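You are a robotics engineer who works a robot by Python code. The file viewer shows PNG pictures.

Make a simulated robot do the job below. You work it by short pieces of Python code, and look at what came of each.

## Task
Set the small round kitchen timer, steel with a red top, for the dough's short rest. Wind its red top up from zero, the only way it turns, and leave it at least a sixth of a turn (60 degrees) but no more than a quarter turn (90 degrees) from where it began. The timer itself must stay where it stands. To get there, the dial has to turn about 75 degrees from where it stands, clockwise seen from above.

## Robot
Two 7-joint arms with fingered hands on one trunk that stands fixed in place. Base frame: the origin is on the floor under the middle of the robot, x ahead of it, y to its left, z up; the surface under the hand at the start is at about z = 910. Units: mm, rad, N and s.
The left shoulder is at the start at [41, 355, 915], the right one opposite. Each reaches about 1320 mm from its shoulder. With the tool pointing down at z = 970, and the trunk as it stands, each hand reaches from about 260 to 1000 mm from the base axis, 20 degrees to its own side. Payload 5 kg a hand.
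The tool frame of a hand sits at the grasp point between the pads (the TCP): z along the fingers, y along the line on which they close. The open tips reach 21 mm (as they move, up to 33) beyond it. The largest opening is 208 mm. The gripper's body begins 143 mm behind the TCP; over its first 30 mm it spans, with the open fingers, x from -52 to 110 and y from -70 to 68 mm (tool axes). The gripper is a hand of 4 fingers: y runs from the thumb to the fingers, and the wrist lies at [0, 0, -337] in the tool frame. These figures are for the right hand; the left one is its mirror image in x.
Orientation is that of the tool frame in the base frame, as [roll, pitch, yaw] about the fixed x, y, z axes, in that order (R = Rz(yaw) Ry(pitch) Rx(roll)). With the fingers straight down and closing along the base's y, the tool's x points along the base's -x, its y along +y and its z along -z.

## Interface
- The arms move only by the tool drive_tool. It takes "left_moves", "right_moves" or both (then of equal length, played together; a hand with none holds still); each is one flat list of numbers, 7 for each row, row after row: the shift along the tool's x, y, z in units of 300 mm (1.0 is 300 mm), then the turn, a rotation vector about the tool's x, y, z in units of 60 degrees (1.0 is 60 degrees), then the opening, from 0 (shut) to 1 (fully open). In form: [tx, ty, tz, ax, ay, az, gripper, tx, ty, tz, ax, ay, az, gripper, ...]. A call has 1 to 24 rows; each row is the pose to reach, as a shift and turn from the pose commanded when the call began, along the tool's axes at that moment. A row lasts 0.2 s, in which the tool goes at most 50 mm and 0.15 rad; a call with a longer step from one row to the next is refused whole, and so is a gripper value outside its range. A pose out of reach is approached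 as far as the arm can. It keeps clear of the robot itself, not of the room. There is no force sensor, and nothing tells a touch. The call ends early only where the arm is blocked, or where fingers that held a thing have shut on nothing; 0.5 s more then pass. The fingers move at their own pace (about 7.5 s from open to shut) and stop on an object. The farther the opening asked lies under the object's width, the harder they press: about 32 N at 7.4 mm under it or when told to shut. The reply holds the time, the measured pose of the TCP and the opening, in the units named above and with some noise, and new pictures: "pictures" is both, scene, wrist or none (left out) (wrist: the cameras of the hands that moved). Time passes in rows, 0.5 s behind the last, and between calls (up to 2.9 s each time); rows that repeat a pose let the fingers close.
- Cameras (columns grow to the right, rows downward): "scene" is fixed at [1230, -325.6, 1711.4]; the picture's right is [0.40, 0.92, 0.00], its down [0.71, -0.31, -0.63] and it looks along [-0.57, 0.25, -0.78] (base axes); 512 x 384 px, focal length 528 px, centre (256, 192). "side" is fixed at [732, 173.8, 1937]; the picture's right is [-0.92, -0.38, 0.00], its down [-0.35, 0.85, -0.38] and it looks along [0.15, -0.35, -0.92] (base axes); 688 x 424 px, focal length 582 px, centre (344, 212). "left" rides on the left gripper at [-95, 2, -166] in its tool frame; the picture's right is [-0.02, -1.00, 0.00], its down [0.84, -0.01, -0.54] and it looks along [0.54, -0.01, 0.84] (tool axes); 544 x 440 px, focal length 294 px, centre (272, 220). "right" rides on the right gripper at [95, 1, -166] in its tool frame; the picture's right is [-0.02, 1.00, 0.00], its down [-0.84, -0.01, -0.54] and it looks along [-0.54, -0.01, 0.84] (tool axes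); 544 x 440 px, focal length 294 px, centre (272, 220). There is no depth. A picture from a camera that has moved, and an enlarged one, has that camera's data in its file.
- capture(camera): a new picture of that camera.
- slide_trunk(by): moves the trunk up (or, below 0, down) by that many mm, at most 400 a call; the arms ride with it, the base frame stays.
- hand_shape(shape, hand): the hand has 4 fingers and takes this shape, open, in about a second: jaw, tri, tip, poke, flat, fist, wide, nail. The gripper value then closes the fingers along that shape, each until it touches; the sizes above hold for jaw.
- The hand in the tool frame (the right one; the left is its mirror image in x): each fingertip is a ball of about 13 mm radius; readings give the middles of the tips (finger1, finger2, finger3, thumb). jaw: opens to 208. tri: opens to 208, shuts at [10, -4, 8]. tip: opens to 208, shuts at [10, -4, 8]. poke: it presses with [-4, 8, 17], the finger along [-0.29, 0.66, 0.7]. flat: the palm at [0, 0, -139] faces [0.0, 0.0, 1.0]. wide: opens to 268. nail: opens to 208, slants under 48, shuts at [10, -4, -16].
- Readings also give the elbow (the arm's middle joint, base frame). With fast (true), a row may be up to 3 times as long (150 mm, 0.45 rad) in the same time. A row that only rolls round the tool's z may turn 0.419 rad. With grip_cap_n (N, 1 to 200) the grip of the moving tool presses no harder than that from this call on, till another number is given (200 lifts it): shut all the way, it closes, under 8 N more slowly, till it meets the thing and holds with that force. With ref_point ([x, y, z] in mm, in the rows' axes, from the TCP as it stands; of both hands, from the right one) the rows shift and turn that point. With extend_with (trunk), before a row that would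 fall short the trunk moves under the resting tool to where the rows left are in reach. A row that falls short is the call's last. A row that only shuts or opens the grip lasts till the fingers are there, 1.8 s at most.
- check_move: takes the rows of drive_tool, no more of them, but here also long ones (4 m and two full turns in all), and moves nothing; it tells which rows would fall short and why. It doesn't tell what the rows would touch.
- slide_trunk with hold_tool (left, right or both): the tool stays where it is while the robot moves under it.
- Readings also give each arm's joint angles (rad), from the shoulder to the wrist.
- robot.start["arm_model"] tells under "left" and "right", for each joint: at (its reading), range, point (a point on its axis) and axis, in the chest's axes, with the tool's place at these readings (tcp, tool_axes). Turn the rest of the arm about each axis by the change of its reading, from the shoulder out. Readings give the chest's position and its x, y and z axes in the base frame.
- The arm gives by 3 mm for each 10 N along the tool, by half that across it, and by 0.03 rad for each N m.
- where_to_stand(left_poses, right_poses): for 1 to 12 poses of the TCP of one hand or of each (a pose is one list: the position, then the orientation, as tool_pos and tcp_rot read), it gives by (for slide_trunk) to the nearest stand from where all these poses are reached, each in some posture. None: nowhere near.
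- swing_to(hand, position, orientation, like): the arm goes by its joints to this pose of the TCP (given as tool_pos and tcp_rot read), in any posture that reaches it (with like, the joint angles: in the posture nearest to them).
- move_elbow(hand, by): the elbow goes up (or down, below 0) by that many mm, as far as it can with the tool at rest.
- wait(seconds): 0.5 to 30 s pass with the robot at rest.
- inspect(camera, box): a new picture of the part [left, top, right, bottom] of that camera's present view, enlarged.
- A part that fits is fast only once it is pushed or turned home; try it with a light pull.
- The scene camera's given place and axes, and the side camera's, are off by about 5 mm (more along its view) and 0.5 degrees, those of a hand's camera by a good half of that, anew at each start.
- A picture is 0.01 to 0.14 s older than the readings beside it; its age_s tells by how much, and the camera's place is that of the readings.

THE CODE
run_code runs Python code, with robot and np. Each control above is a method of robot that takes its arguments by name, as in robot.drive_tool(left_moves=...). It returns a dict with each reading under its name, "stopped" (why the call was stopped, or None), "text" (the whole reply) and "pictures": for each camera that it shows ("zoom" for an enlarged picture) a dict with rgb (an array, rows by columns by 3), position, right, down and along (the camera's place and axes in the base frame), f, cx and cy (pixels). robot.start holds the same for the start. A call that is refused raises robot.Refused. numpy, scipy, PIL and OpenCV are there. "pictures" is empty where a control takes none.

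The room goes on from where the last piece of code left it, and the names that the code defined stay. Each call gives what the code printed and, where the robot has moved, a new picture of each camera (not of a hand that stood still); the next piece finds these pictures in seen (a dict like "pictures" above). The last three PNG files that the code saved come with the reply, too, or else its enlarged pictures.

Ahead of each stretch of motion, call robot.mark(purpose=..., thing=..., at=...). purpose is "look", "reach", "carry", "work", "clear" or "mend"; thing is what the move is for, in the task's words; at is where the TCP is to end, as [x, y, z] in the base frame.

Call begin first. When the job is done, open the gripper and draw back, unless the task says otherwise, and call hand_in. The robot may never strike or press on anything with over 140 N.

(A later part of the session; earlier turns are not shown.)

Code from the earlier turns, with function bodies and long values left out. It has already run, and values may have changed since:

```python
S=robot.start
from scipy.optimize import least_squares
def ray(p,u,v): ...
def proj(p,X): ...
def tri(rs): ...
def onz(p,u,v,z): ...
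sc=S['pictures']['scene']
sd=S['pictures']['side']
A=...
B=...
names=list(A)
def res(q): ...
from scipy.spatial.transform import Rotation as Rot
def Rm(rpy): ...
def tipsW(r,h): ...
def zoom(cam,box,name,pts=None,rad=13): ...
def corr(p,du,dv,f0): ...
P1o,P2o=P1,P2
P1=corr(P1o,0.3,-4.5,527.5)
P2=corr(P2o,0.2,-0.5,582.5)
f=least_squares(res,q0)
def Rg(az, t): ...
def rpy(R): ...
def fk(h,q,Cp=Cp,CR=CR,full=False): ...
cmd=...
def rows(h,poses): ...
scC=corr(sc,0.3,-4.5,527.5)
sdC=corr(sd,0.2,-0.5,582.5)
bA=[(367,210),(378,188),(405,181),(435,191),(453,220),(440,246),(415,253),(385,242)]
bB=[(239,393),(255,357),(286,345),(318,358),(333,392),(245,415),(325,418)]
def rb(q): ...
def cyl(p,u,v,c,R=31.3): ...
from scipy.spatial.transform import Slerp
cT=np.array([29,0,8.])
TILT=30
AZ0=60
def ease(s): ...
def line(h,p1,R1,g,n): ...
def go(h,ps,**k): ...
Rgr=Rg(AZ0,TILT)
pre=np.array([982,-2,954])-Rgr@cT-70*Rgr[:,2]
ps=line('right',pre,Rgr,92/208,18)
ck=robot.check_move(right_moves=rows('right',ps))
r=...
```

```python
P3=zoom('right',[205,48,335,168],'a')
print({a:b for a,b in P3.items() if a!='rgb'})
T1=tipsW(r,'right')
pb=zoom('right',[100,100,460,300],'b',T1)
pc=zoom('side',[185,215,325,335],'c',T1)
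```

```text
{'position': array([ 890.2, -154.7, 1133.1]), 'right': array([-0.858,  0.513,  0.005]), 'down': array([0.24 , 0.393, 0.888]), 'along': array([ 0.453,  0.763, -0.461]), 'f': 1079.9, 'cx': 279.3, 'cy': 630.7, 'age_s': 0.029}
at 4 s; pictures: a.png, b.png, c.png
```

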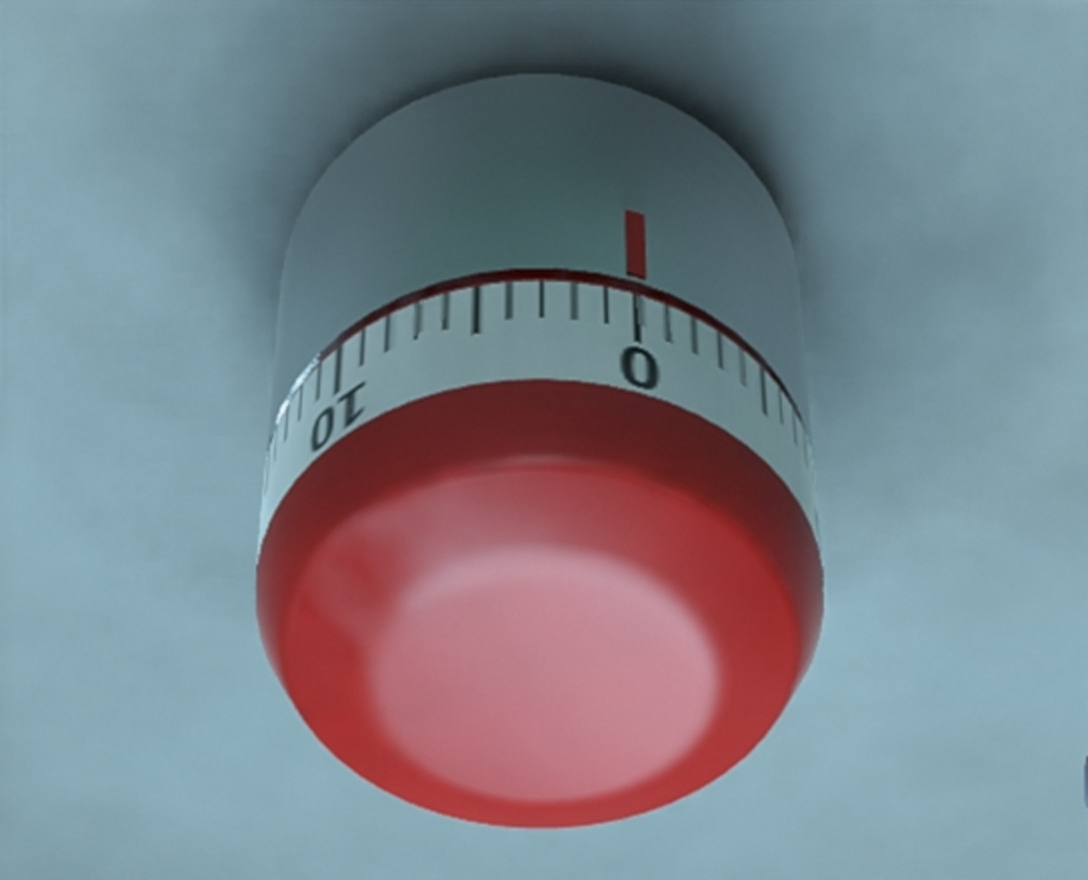

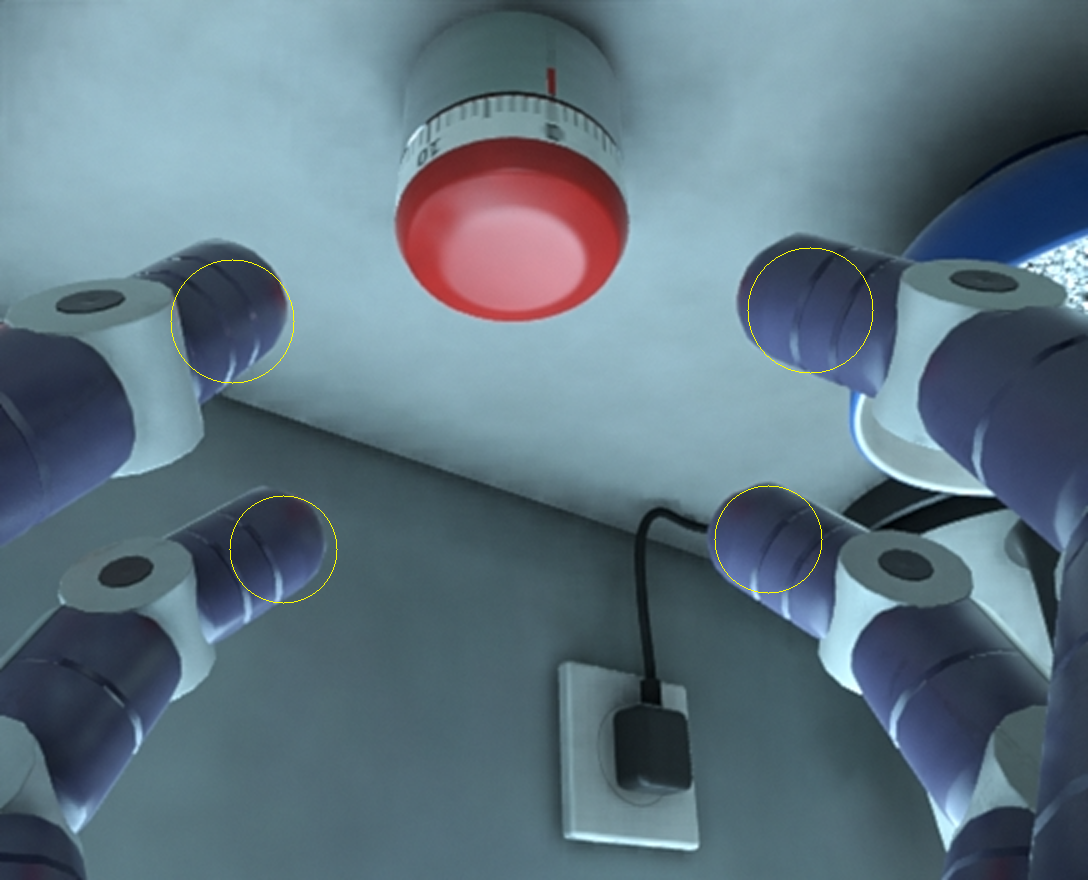

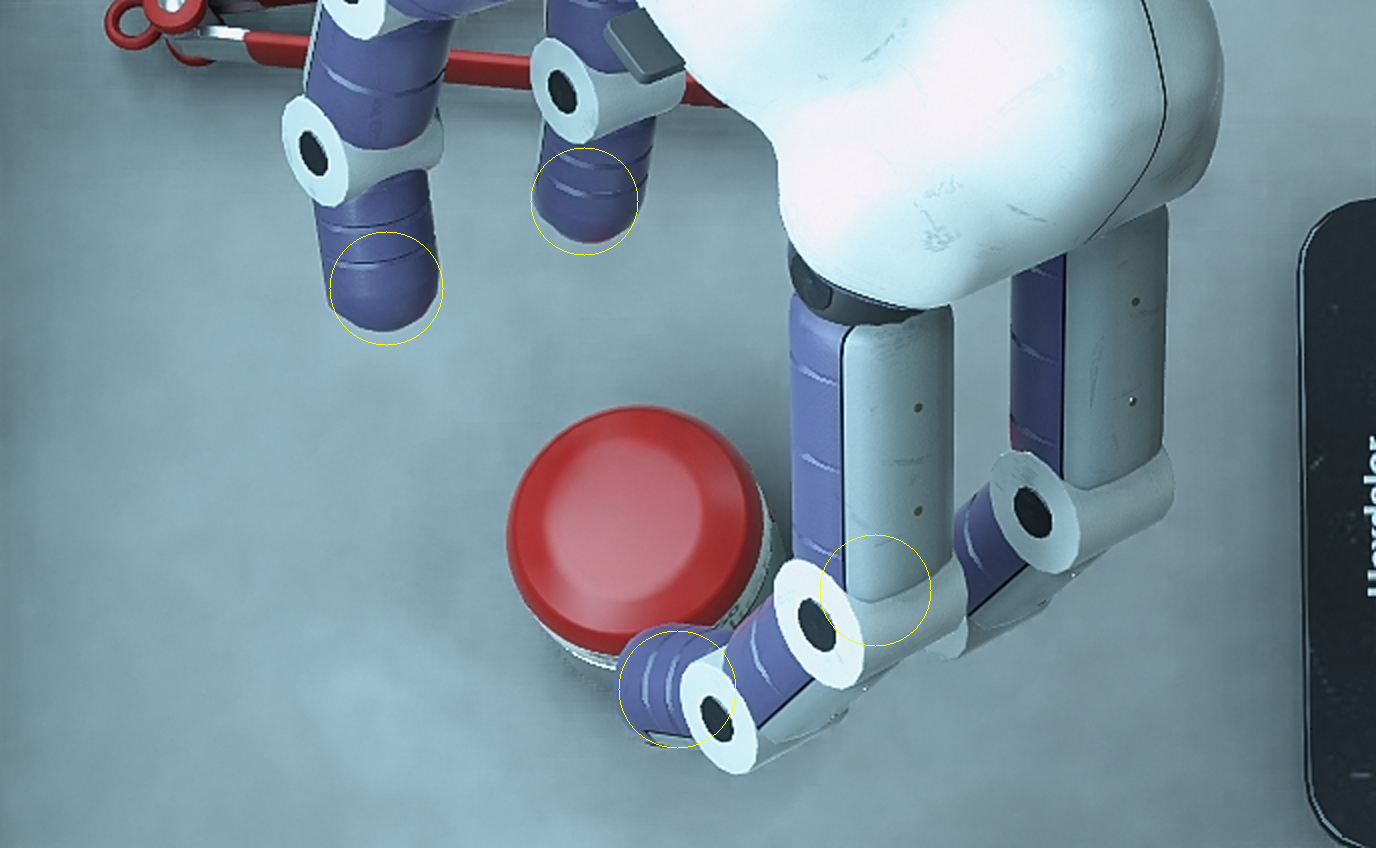

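```python
C={'bottom':[(295,225),(330,163),(400,108),(470,81),(540,73),(610,81),(680,108),(745,162),(785,225)],
'seam':[(325,360),(370,324),(420,299),(480,284),(540,279),(600,285),(660,300),(720,333),(770,378)],
'band':[(275,512),(320,457),(380,415),(460,388),(540,379),(620,388),(700,416),(760,458),(805,515)],
'sh':[(285,610),(330,535),(420,480),(540,461),(660,481),(750,535),(797,620)],
'top':[(368,680),(400,605),(470,565),(540,555),(620,567),(690,615),(720,685),(690,752),(620,792),(540,802),(460,790),(395,750)]}
def fit(views,w=0.3):
    n=len(views)
    def res(q):
        r=[]
        for i,nm in enumerate(names):
            z,R=q[2*n+2*i],q[2*n+1+2*i]
            for k,(P,D) in enumerate(views):
                for u,v in D.get(nm,[]):
                    r.append(np.linalg.norm(onz(P,u/2,v/2,z)[:2]-q[2*k:2*k+2])-R)
        for k in range(1,n): r+=list((q[0:2]-q[2*k:2*k+2])*w)
        return np.array(r)
    ff=least_squares(res,np.array([980,0]*n+[920,30,950,30,960,30,975,27,983,18.]));print(ff.x.round(1),np.std(ff.fun).round(2));return ff.x
P3c=corr(P3,-2.6,-2.0,294.5)
fit([(P3,C),(P2o,B)]);fit([(P3c,C),(P2,B)]);fit([(P3c,C),(corr(P2o,-0.3,-1.0,582.5),B)]);x=fit([(P3c,C),(P2,B),(P1,A)])
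print('pointer',cyl(P3c,636/2,245/2,x[:2],x[9]),'zero',cyl(P3c,638/2,320/2,x[:2],x[9]),'5',cyl(P3c,477/2,310/2,x[:2],x[9]),'10',cyl(P3c,338/2,370/2,x[:2],x[9]))
```

```text
[983.4  -0.8 984.4  -2.6 910.6  31.3 944.3  31.8 958.1  31.2 965.4  27.8 969.5  19.4] 0.38
[981.9   0.5 983.9  -1.3 912.6  31.2 946.   31.7 959.7  31.1 967.   27.8 971.3  19.4] 0.39
[981.9   0.6 982.7  -0.9 912.5  31.2 945.9  31.7 959.6  31.1 966.9  27.8 971.2  19.4] 0.39
[981.   -0.9 983.4  -1.  981.8  -1.8 914.7  31.  948.   31.7 961.6  31.  968.6  27.8 972.9  18.7] 0.57
pointer (np.float64(-139.0), np.float64(940.9)) zero (np.float64(-138.9), np.float64(952.0)) 5 (np.float64(-109.5), np.float64(951.7)) 10 (np.float64(-80.3), np.float64(951.9))
at 4 s; pictures: none, as the robot has not moved
```

```python
off=np.array(r['right_tool_pos'])-cmd['right'][0]
Cg=np.array([982.3,-0.2,954.5])
cT=np.array([28.7,0,8.4])
gp=Cg-Rgr@cT
robot.mark(purpose='reach',thing='red top of the kitchen timer',at=[float(x) for x in gp])
r=go('right',line('right',gp-off,Rgr,76/208,6))
T1=tipsW(r,'right')
P4=zoom('right',[185,75,355,215],'a',T1)
print((T1[0]+T1[3])/2)
pc=zoom('side',[195,245,305,335],'c',T1)
```

```text
clock: 5.7
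left_tool_pos: [566.0, 355.0, 1009.9]
left_tcp_rot: [-3.141, 0.002, -3.141]
left_width: 207.6
left_shape: jaw
left_fingertips: [[-28.0, 116.8, 8.1], [28.7, 117.8, 8.4], [29.0, -116.9, 8.1], [-28.4, -116.7, 8.2]]
left_joint angles: [2.264, 0.836, -1.463, 1.768, -1.018, 2.011, -0.489]
left_elbow: [341.1, 707.5, 1126.2]
right_tool_pos: [993.1, 15.5, 975.6]
right_tcp_rot: [-3.138, 0.525, -2.097]
right_width: 75.4
right_shape: jaw
right_fingertips: [[29.1, 50.3, 8.0], [-28.7, 49.8, 8.5], [-29.1, -49.8, 7.8], [29.2, -50.0, 8.3]]
right_joint angles: [2.072, 0.031, -1.686, 0.562, -1.018, 1.4, 1.096]
right_elbow: [508.1, -334.8, 1118.0]
right joints allow a turn about the tool's z of: [1.92, -4.014]
trunk travel left (down, up): [-294.0, 327.0]
chest position: [21.7, -0.6, 916.9]
chest axes: [[0.9965, 0.0, -0.0838], [0.0, 1.0, 0.0001], [0.0838, -0.0001, 0.9965]]
cmd [993.485  15.963 975.275] [ 3.142  0.524 -2.094]
[[ 939.042   22.52   953.936]
 [ 964.722   65.733  982.475]
 [1050.753   15.551  983.591]
 [1025.715  -27.957  953.938]]
[982.378  -2.719 953.937]
at 6 s; pictures: scene, right, side, a.png, c.png
```

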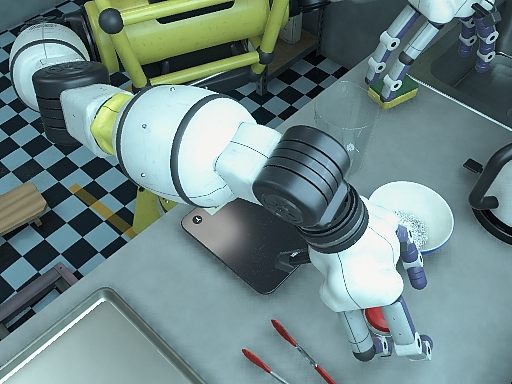

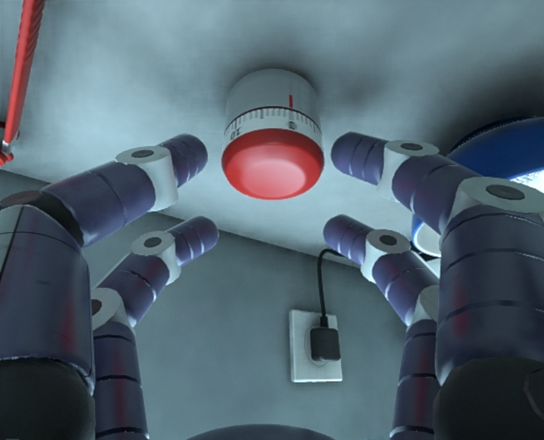

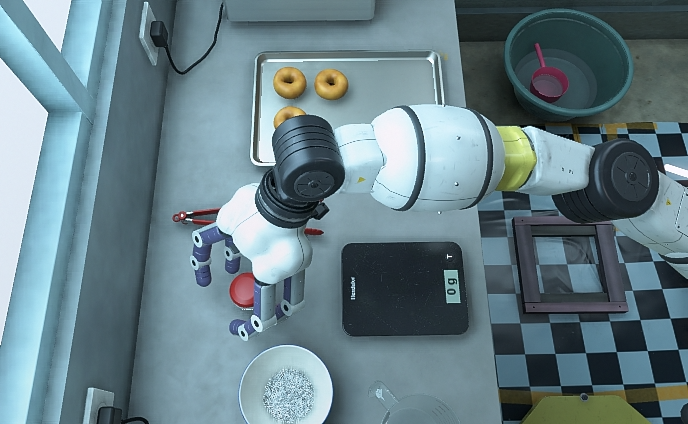

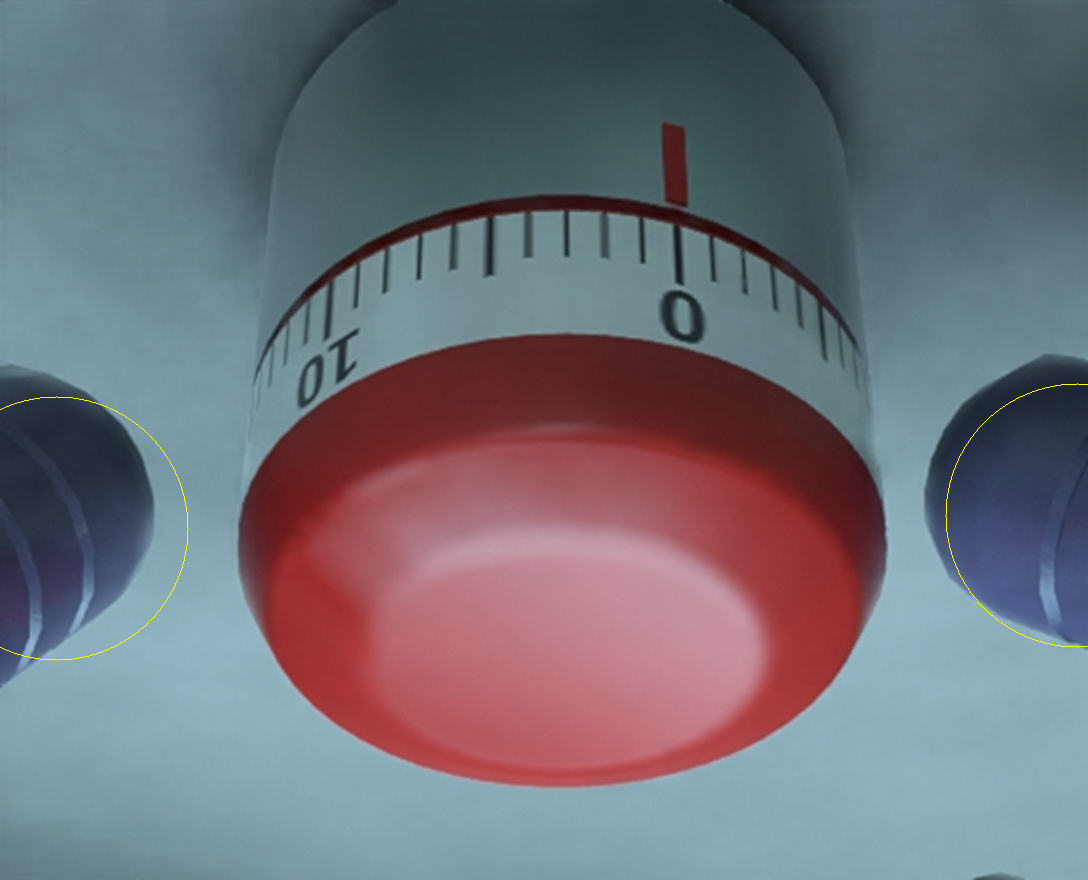

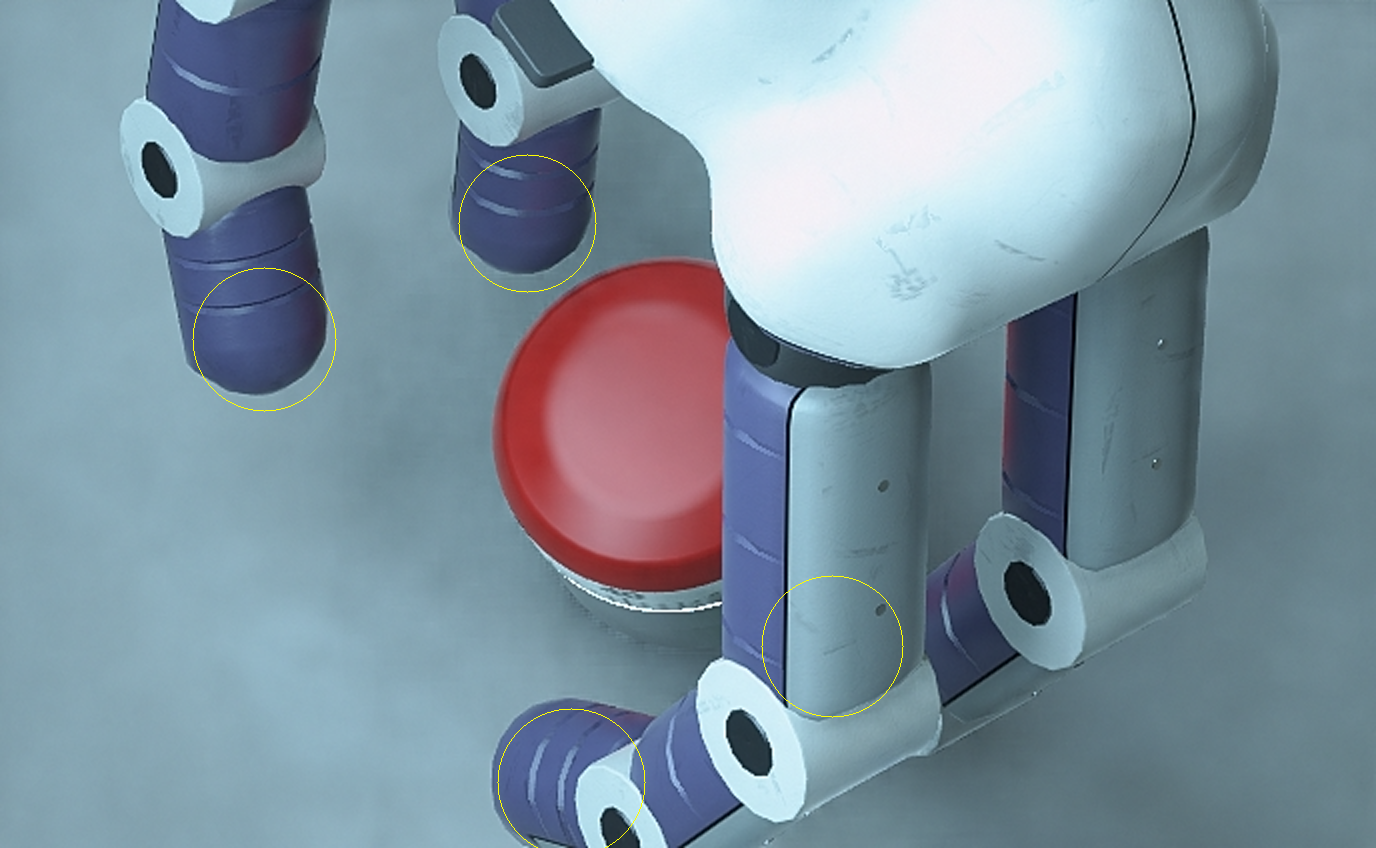

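```python
p1=cmd['right'][0]+np.array([-0.7,2.7,0.7])
G=52/208
robot.mark(purpose='reach',thing='red top of the kitchen timer',at=[float(x) for x in p1])
r=go('right',[(p1,Rgr,70/208),(p1,Rgr,G)],grip_cap_n=22)
T1=tipsW(r,'right');print((T1[0]+T1[3])/2)
P5=zoom('right',[180,58,364,208],'a')
```

```text
clock: 7.3
left_tool_pos: [566.0, 355.1, 1009.9]
left_tcp_rot: [-3.141, 0.002, -3.141]
left_width: 207.6
left_shape: jaw
left_fingertips: [[-28.0, 116.8, 8.1], [28.7, 117.8, 8.4], [29.0, -116.9, 8.1], [-28.4, -116.7, 8.2]]
left_joint angles: [2.264, 0.836, -1.463, 1.768, -1.018, 2.011, -0.489]
left_elbow: [341.1, 707.5, 1126.2]
right_tool_pos: [993.9, 17.5, 976.8]
right_tcp_rot: [-3.138, 0.527, -2.095]
right_width: 49.1
right_shape: jaw
right_fingertips: [[29.2, 40.5, 8.3], [-29.0, 19.9, 3.5], [-28.3, -20.1, 4.4], [29.4, -40.5, 7.2]]
right_joint angles: [2.073, 0.028, -1.684, 0.559, -1.018, 1.4, 1.096]
right_elbow: [509.2, -335.3, 1116.9]
right joints allow a turn about the tool's z of: [1.92, -4.014]
trunk travel left (down, up): [-294.0, 327.0]
chest position: [21.7, -0.6, 916.9]
chest axes: [[0.9965, 0.0, -0.0838], [0.0, 1.0, 0.0], [0.0838, 0.0, 0.9965]]
cmd [992.785  18.663 975.975] [ 3.142  0.524 -2.094]
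[[ 948.358   19.584  954.815]
 [ 990.128   50.709  988.298]
 [1024.647   30.492  987.293]
 [1018.041  -21.711  955.916]]
[983.199  -1.064 955.365]
at 7 s; pictures: scene, right, side, a.png
```

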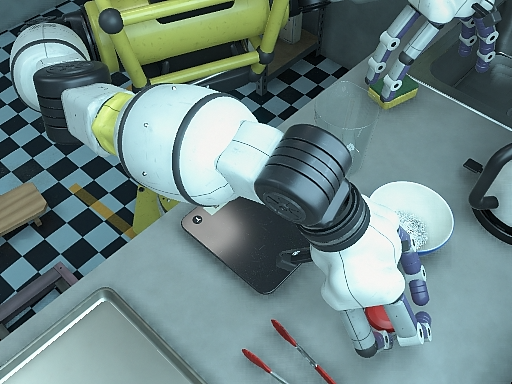

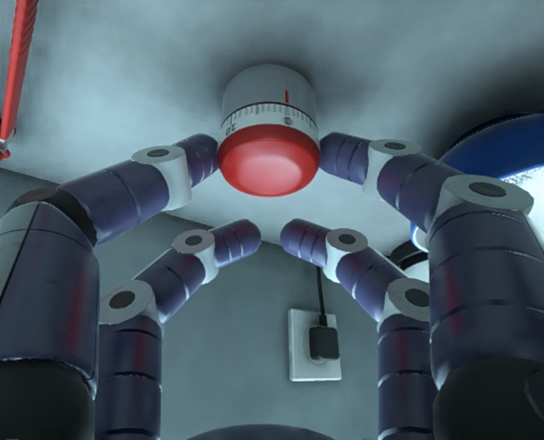

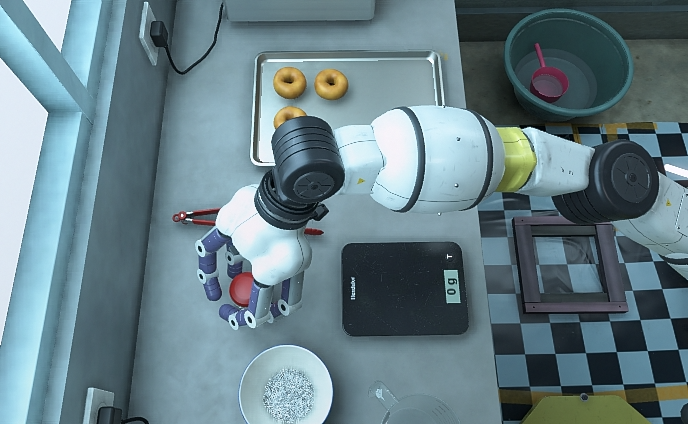

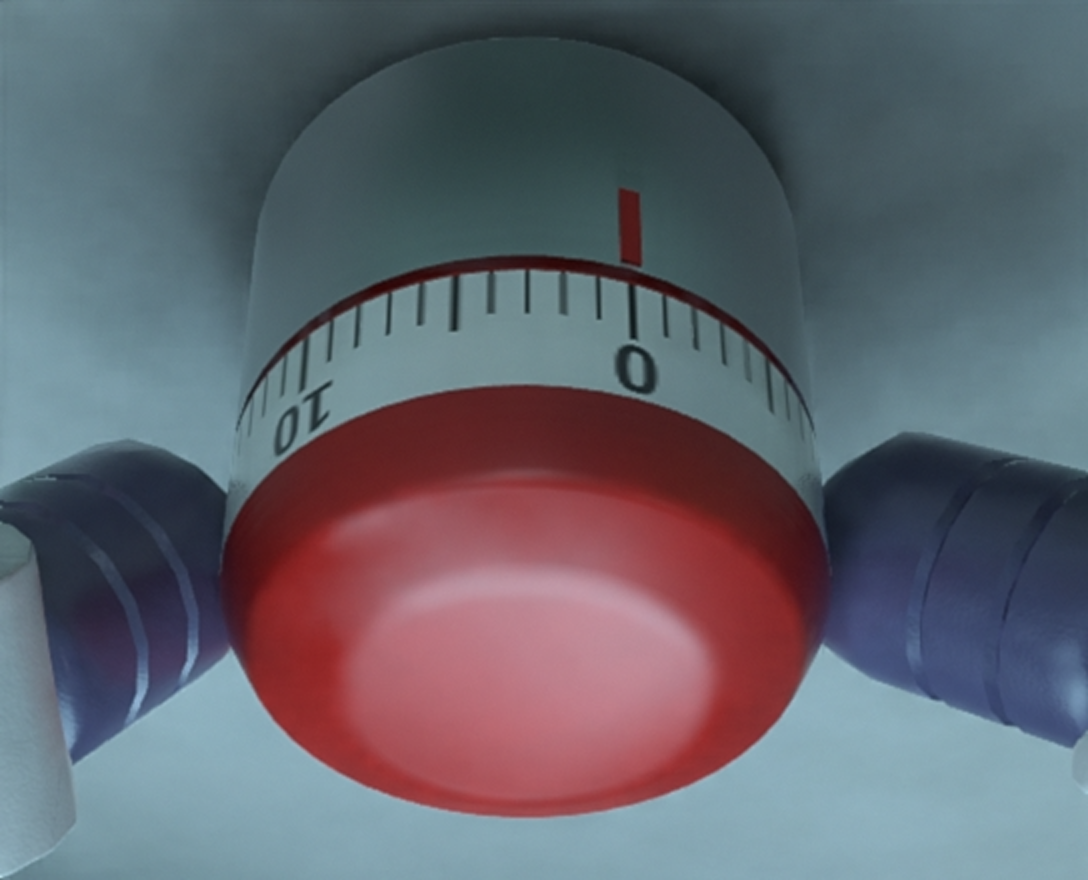

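```python
cT=np.array([29.2,0,7.8])
Cc=cmd['right'][0]+Rgr@cT;print(Cc)
def tp(az,dz,g=G):
    R=Rg(az,TILT);return (Cc+np.array([0,0,dz])-R@cT,R,g)
print(robot.check_move(right_moves=rows('right',[tp(a,-2.5) for a in np.arange(60,-21,-4)]))['text'])
ps=[tp(60,-2.0)]+[tp(a,-2.5) for a in (58,54,49,44,39,35)]
robot.mark(purpose='work',thing='red top of the kitchen timer',at=[float(x) for x in ps[-1][0]])
r=go('right',ps)
T1=tipsW(r,'right');print((T1[0]+T1[3])/2)
P6=zoom('right',[180,58,364,208],'a')
```

```text
[982.091   0.14  954.62 ]
every row is in reach
right fingertips at the last pose, as now bent (base frame): [[997.0, 38.0, 953.0], [1035.0, 2.0, 985.0], [1022.0, -35.0, 985.0], [969.0, -39.0, 953.0]]
clock: 9.2
left_tool_pos: [565.9, 355.0, 1009.8]
left_tcp_rot: [-3.141, 0.002, -3.139]
left_width: 207.6
left_shape: jaw
left_fingertips: [[-28.0, 116.8, 8.1], [28.7, 117.8, 8.4], [29.0, -116.9, 8.1], [-28.4, -116.7, 8.2]]
left_joint angles: [2.262, 0.838, -1.463, 1.768, -1.018, 2.009, -0.489]
left_elbow: [341.1, 707.5, 1126.2]
right_tool_pos: [999.6, 13.4, 974.8]
right_tcp_rot: [-3.138, 0.521, -2.527]
right_width: 52.3
right_shape: jaw
right_fingertips: [[29.2, 40.5, 8.3], [-29.0, 27.6, 5.4], [-28.9, -27.9, 5.2], [29.4, -40.5, 7.2]]
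right_joint angles: [2.161, 0.068, -1.84, 0.785, -1.103, 1.253, 1.662]
right_elbow: [491.6, -350.9, 1154.5]
right joints allow a turn about the tool's z of: [1.396, -4.712]
trunk travel left (down, up): [-294.0, 327.0]
chest position: [21.5, -0.5, 916.8]
chest axes: [[0.9965, 0.0001, -0.0832], [-0.0001, 1.0, 0.0002], [0.0832, -0.0002, 0.9965]]
cmd [999.611  12.408 973.475] [ 3.142  0.524 -2.531]
[[ 959.007   34.285  952.941]
 [1006.482   52.015  984.465]
 [1038.251    6.508  984.762]
 [1005.004  -32.389  954.048]]
[982.005   0.948 953.494]
at 9 s; pictures: scene, right, side, a.png
```

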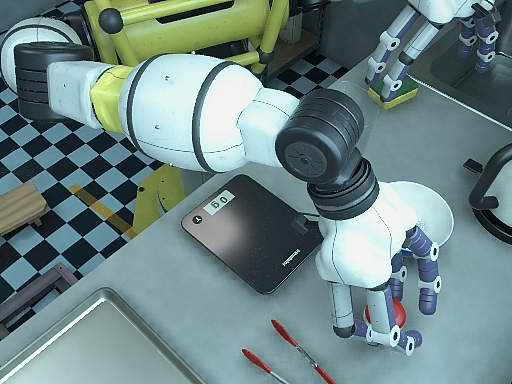

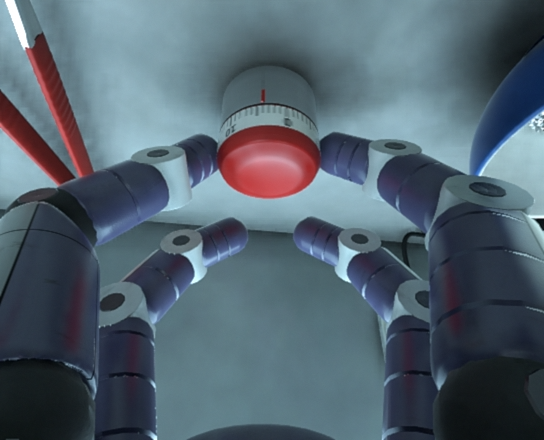

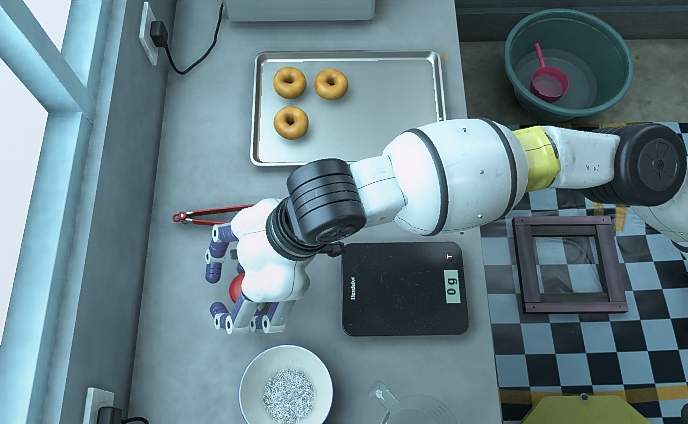

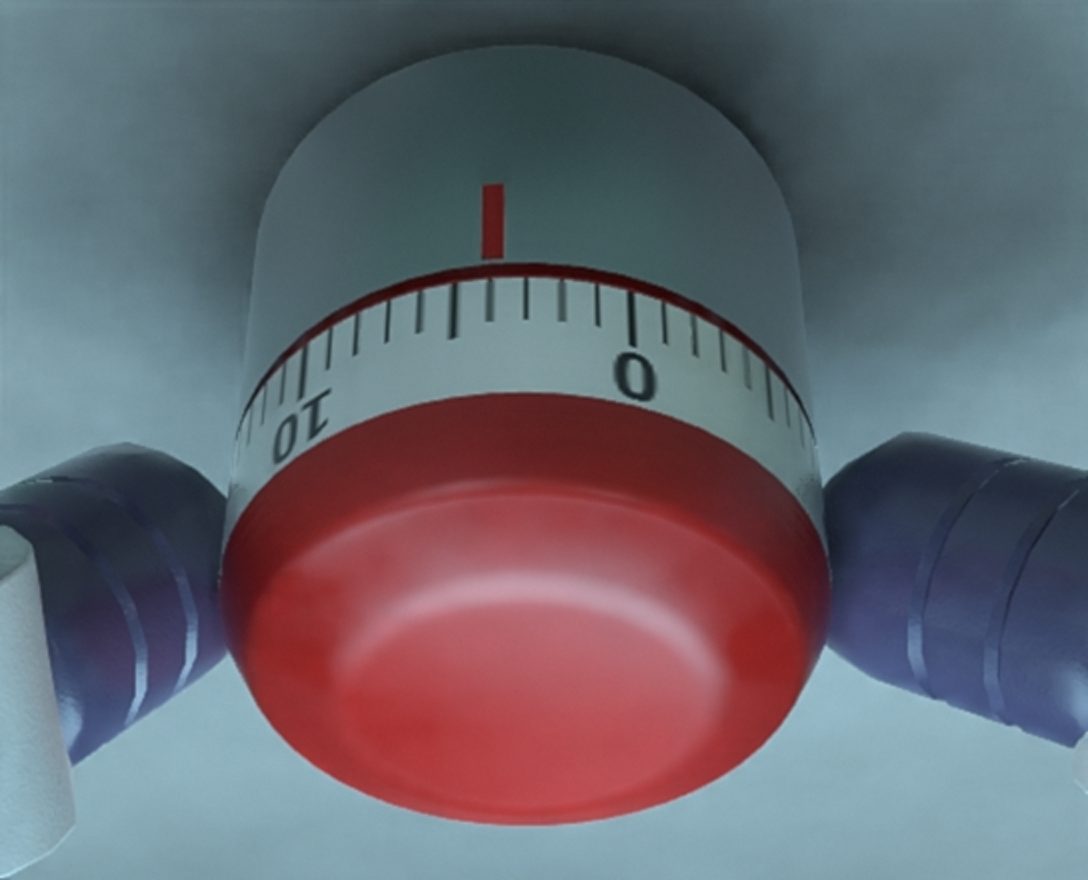

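```python
azs=(33,29,24,19,14,9,4,-1,-6,-11,-15,-17.5)
ps=[tp(a,-2.5-0.7*i/11) for i,a in enumerate(azs)]
robot.mark(purpose='work',thing='red top of the kitchen timer',at=[float(x) for x in ps[-1][0]])
r=go('right',ps)
T1=tipsW(r,'right');print((T1[0]+T1[3])/2)
P7=zoom('right',[180,58,364,208],'a')
```

```text
clock: 12.1
left_tool_pos: [565.8, 355.2, 1009.9]
left_tcp_rot: [-3.141, 0.002, -3.141]
left_width: 207.6
left_shape: jaw
left_fingertips: [[-28.0, 116.8, 8.1], [28.7, 117.8, 8.4], [29.0, -116.9, 8.1], [-28.4, -116.7, 8.2]]
left_joint angles: [2.262, 0.838, -1.463, 1.768, -1.018, 2.011, -0.489]
left_elbow: [341.3, 710.2, 1131.9]
right_tool_pos: [1001.4, -6.7, 975.2]
right_tcp_rot: [3.141, 0.523, 2.84]
right_width: 53.0
right_shape: jaw
right_fingertips: [[29.2, 40.5, 8.3], [-28.8, 32.3, 6.0], [-28.7, -31.5, 5.2], [28.7, -42.3, 9.5]]
right_joint angles: [2.213, -0.194, -2.082, 0.565, -1.206, 1.445, 2.545]
right_elbow: [469.8, -224.7, 1163.0]
right joints allow a turn about the tool's z of: [0.349, -5.585]
trunk travel left (down, up): [-294.0, 327.0]
chest position: [21.4, -0.3, 916.9]
chest axes: [[0.9965, 0.0, -0.0831], [0.0, 1.0, -0.0001], [0.0831, 0.0001, 0.9965]]
cmd [1002.489   -6.291  972.775] [3.142 0.524 2.836]
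[[ 993.224   38.263  953.445]
 [1037.672   15.847  984.404]
 [1018.274  -44.935  985.014]
 [ 969.638  -41.113  952.613]]
[981.431  -1.425 953.029]
at 12 s; pictures: scene, right, side, a.png
```

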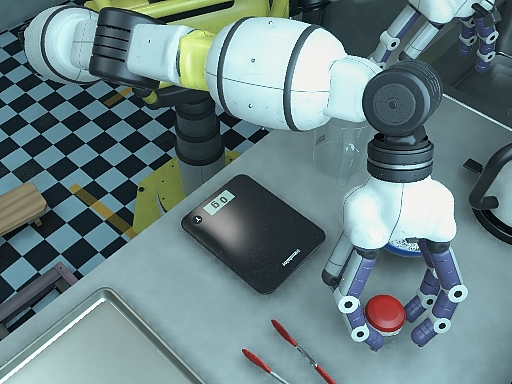

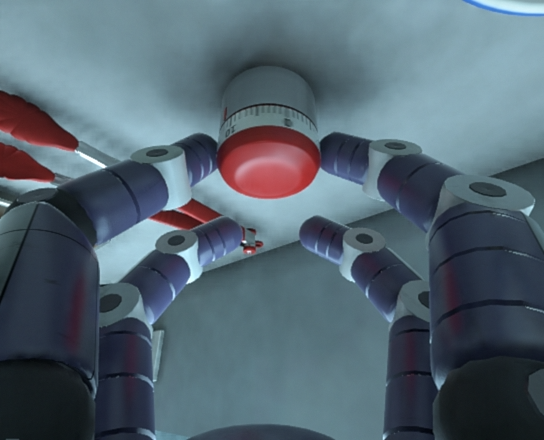

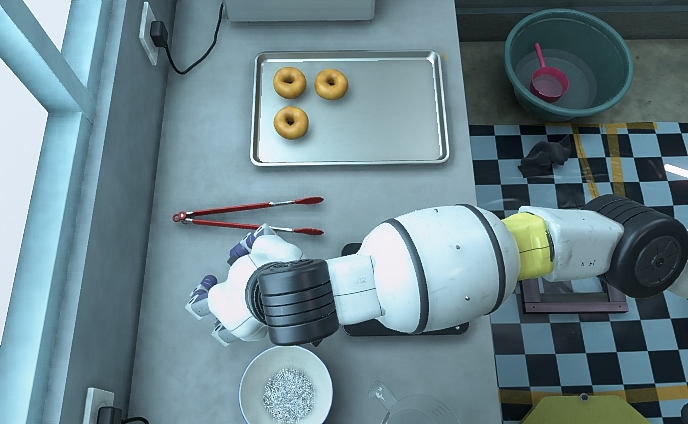

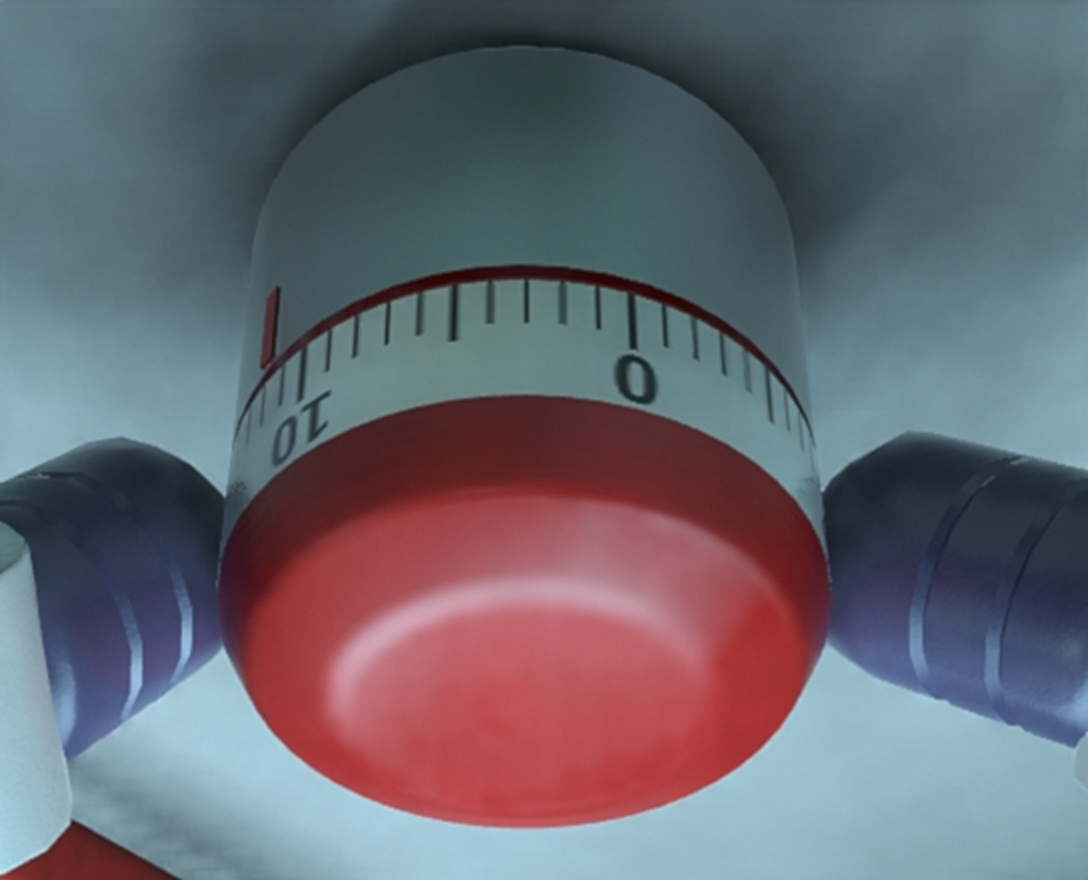

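```python
def rd(P,D,pts):
    Pc=corr(P,-3.5,-2.0,294.5)
    prof={'bottom':(912.5,31.2),'seam':(945.9,31.7),'band':(959.6,31.1)}
    def rs(q): return [np.linalg.norm(onz(Pc,u/2,v/2,prof[n][0]+q[2])[:2]-q[:2])-prof[n][1] for n in D for u,v in D[n]]
    q=least_squares(rs,[982,0,0]).x;print(q)
    for n,(u,v) in pts.items(): print(n,cyl(Pc,u/2,v/2,q[:2],31.6))
rd(P5,{'seam':[(305,340),(358,305),(422,281),(527,269),(632,283),(696,308),(768,357)],'band':[(240,520),(300,457),(400,405),(527,385),(650,405),(750,457),(810,520)]},{'ptr':(630,226),'0':(633,312),'10':(303,365)})
rd(P7,{'seam':[(304,349),(357,314),(420,291),(527,279),(632,293),(696,318),(768,366)],'band':[(240,527),(300,466),(400,414),(527,394),(650,414),(750,468),(810,530)]},{'ptr':(269,326),'0':(633,322),'10':(302,375),'12':(263,405)})
P8=zoom('right',[205,90,275,150],'a')
P9=zoom('scene',[344,282,424,352],'b')
```

```text
[982.818   0.195  -0.472]
ptr (np.float64(-139.5), np.float64(937.5))
0 (np.float64(-139.3), np.float64(948.8))
10 (np.float64(-79.1), np.float64(948.7))
[983.836  -0.603  -0.891]
ptr (np.float64(-144.3), np.float64(936.6))
0 (np.float64(143.2), np.float64(948.4))
10 (np.float64(-156.5), np.float64(948.4))
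12 (np.float64(-144.6), np.float64(947.4))
at 12 s; pictures: a.png, b.png
```

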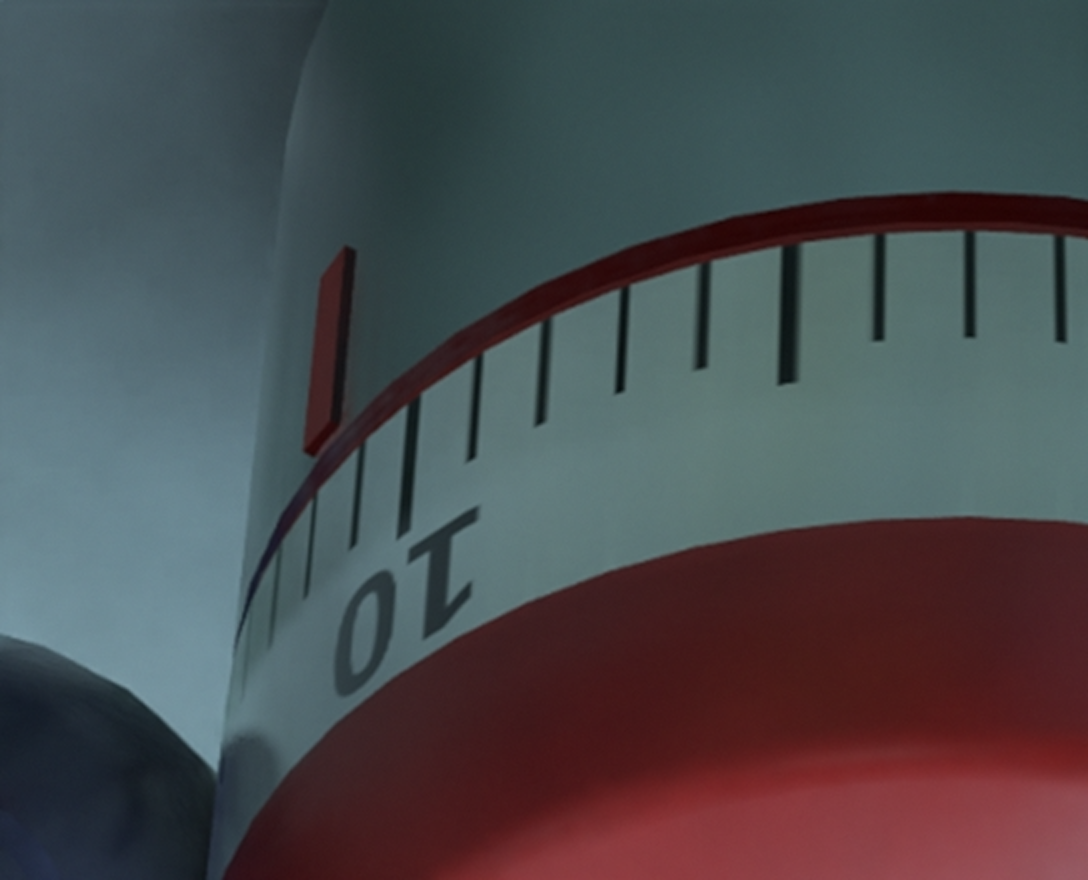

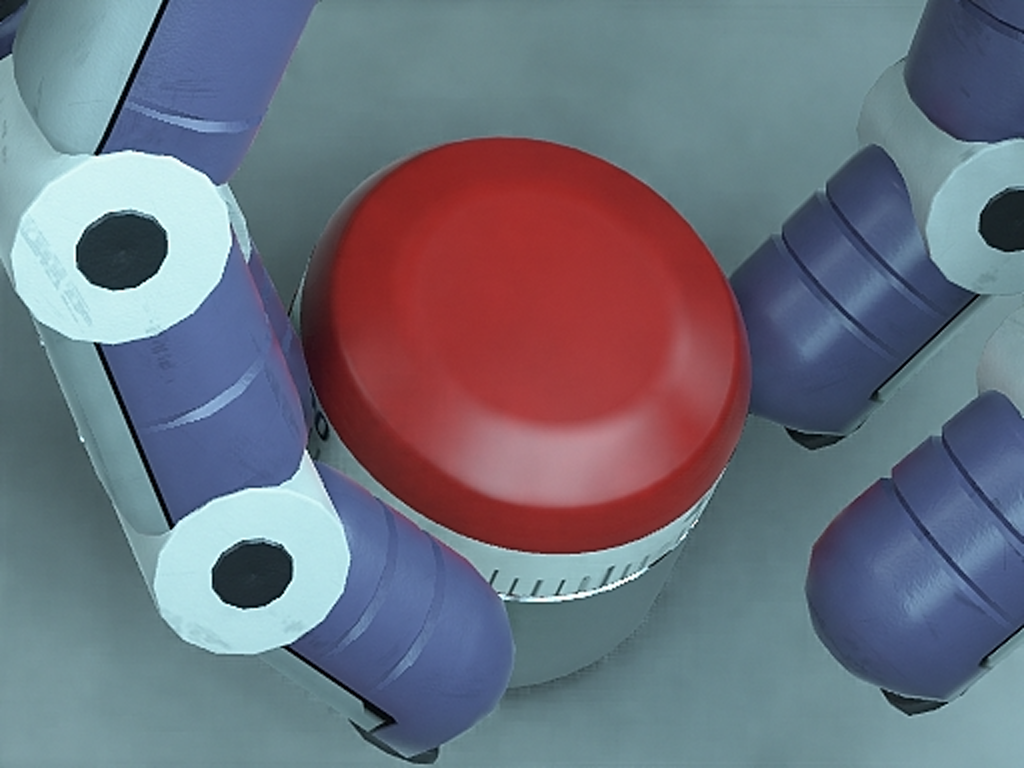

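```python
p0,Rr=cmd['right']
pe=p0-100*Rr[:,2]+np.array([-15,-25,35])
ps=[(p0,Rr,90/208)]+line('right',pe,Rr,140/208,8)
ck=robot.check_move(right_moves=rows('right',ps));print(ck['text'])
if ck['text'].startswith('every row'):
    robot.mark(purpose='clear',thing='kitchen timer',at=[float(x) for x in pe])
    r=go('right',ps)
    pr=robot.capture(camera='right')['pictures']['right']
    u,v=proj(pr,np.array([982,0,945.]))[0];print(u,v)
    P10=zoom('right',[int(u-55),max(0,int(v-50)),int(u+55),int(v+50)],'a')
    P11=zoom('scene',[344,282,424,352],'b')
```

```text
every row is in reach
right fingertips at the last pose, as now bent (base frame): [[933.0, 29.0, 1073.0], [978.0, 7.0, 1103.0], [958.0, -56.0, 1103.0], [907.0, -50.0, 1072.0]]
clock: 15.3
left_tool_pos: [566.1, 355.0, 1009.7]
left_tcp_rot: [-3.141, 0.002, -3.141]
left_width: 207.6
left_shape: jaw
left_fingertips: [[-28.0, 116.8, 8.1], [28.7, 117.8, 8.4], [29.0, -116.9, 8.1], [-28.4, -116.7, 8.2]]
left_joint angles: [2.264, 0.836, -1.463, 1.768, -1.018, 2.011, -0.489]
left_elbow: [342.4, 707.2, 1127.0]
right_tool_pos: [942.0, -17.1, 1093.8]
right_tcp_rot: [-3.141, 0.524, 2.84]
right_width: 138.3
right_shape: jaw
right_fingertips: [[28.3, 81.8, 8.8], [-29.2, 82.7, 8.1], [-29.3, -82.3, 7.7], [30.5, -81.8, 8.2]]
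right_joint angles: [2.367, -0.168, -2.059, 0.595, -1.136, 1.559, 2.522]
right_elbow: [428.3, -238.0, 1224.4]
right joints allow a turn about the tool's z of: [0.349, -5.411]
trunk travel left (down, up): [-294.0, 327.0]
chest position: [21.4, 0.4, 917.1]
chest axes: [[0.9965, 0.0, -0.084], [0.0, 1.0, 0.0], [0.084, 0.0, 0.9965]]
cmd [ 939.803  -16.256 1094.377] [3.142 0.524 2.836]
[[ 947.127   66.966 1071.979]
 [ 994.598   53.142 1101.355]
 [ 945.431 -104.362 1101.836]
 [ 896.379  -88.58  1071.482]]
300.3776826801262 91.4246676745355
at 15 s; pictures: scene, right, side, a.png, b.png
```

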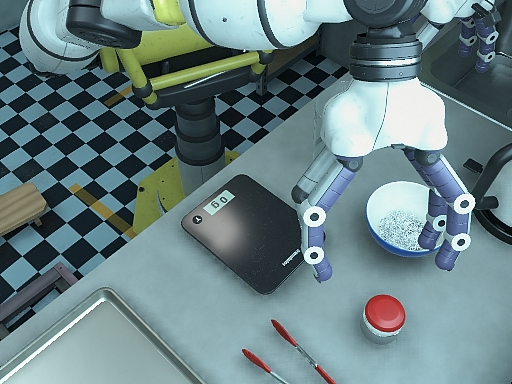

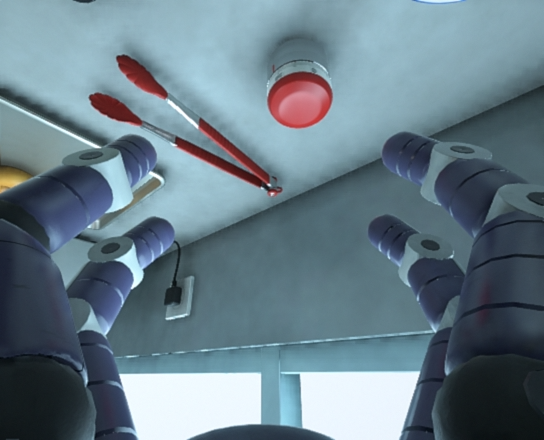

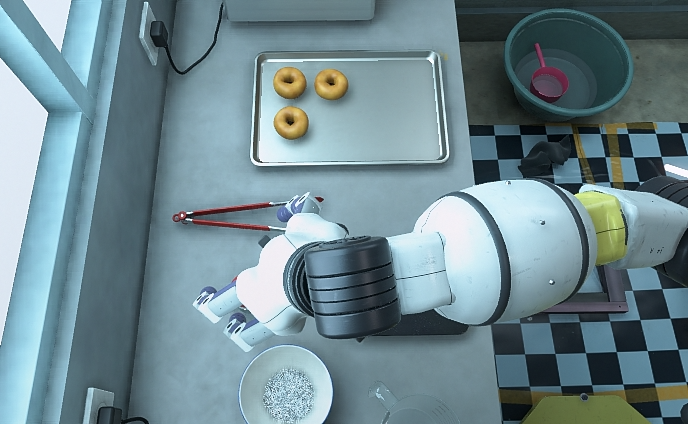

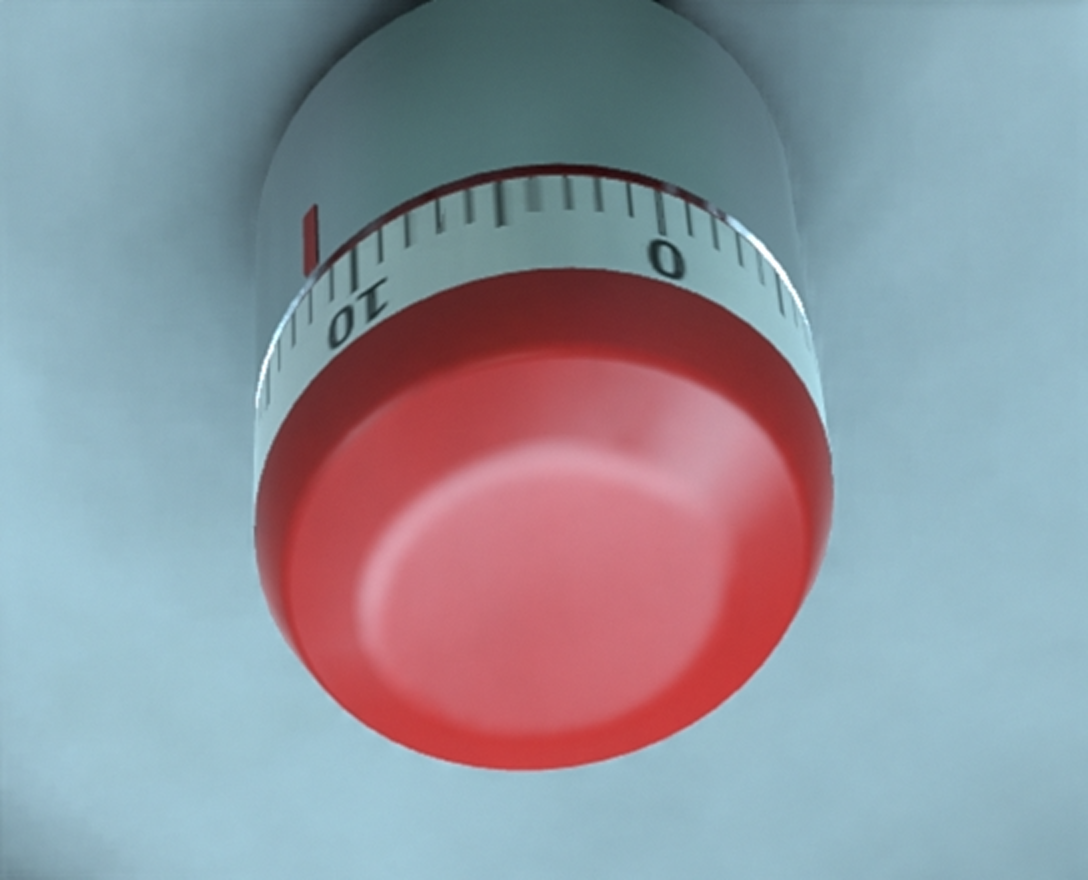

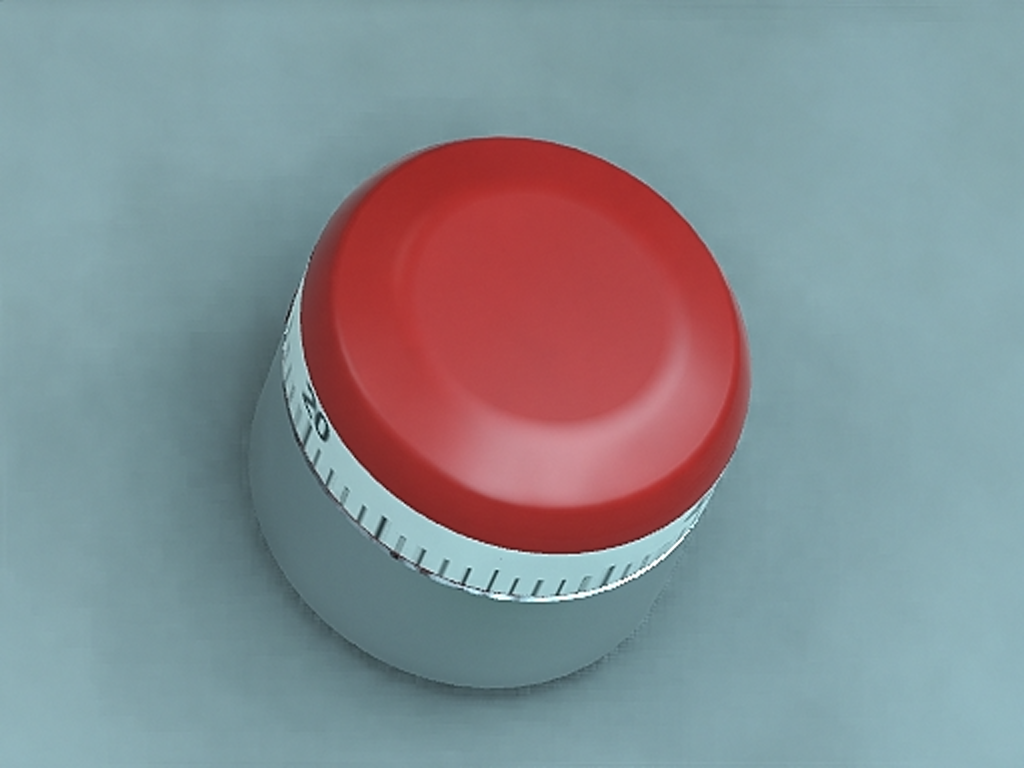

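Request:
hand_in()

```text
Handed in.
```

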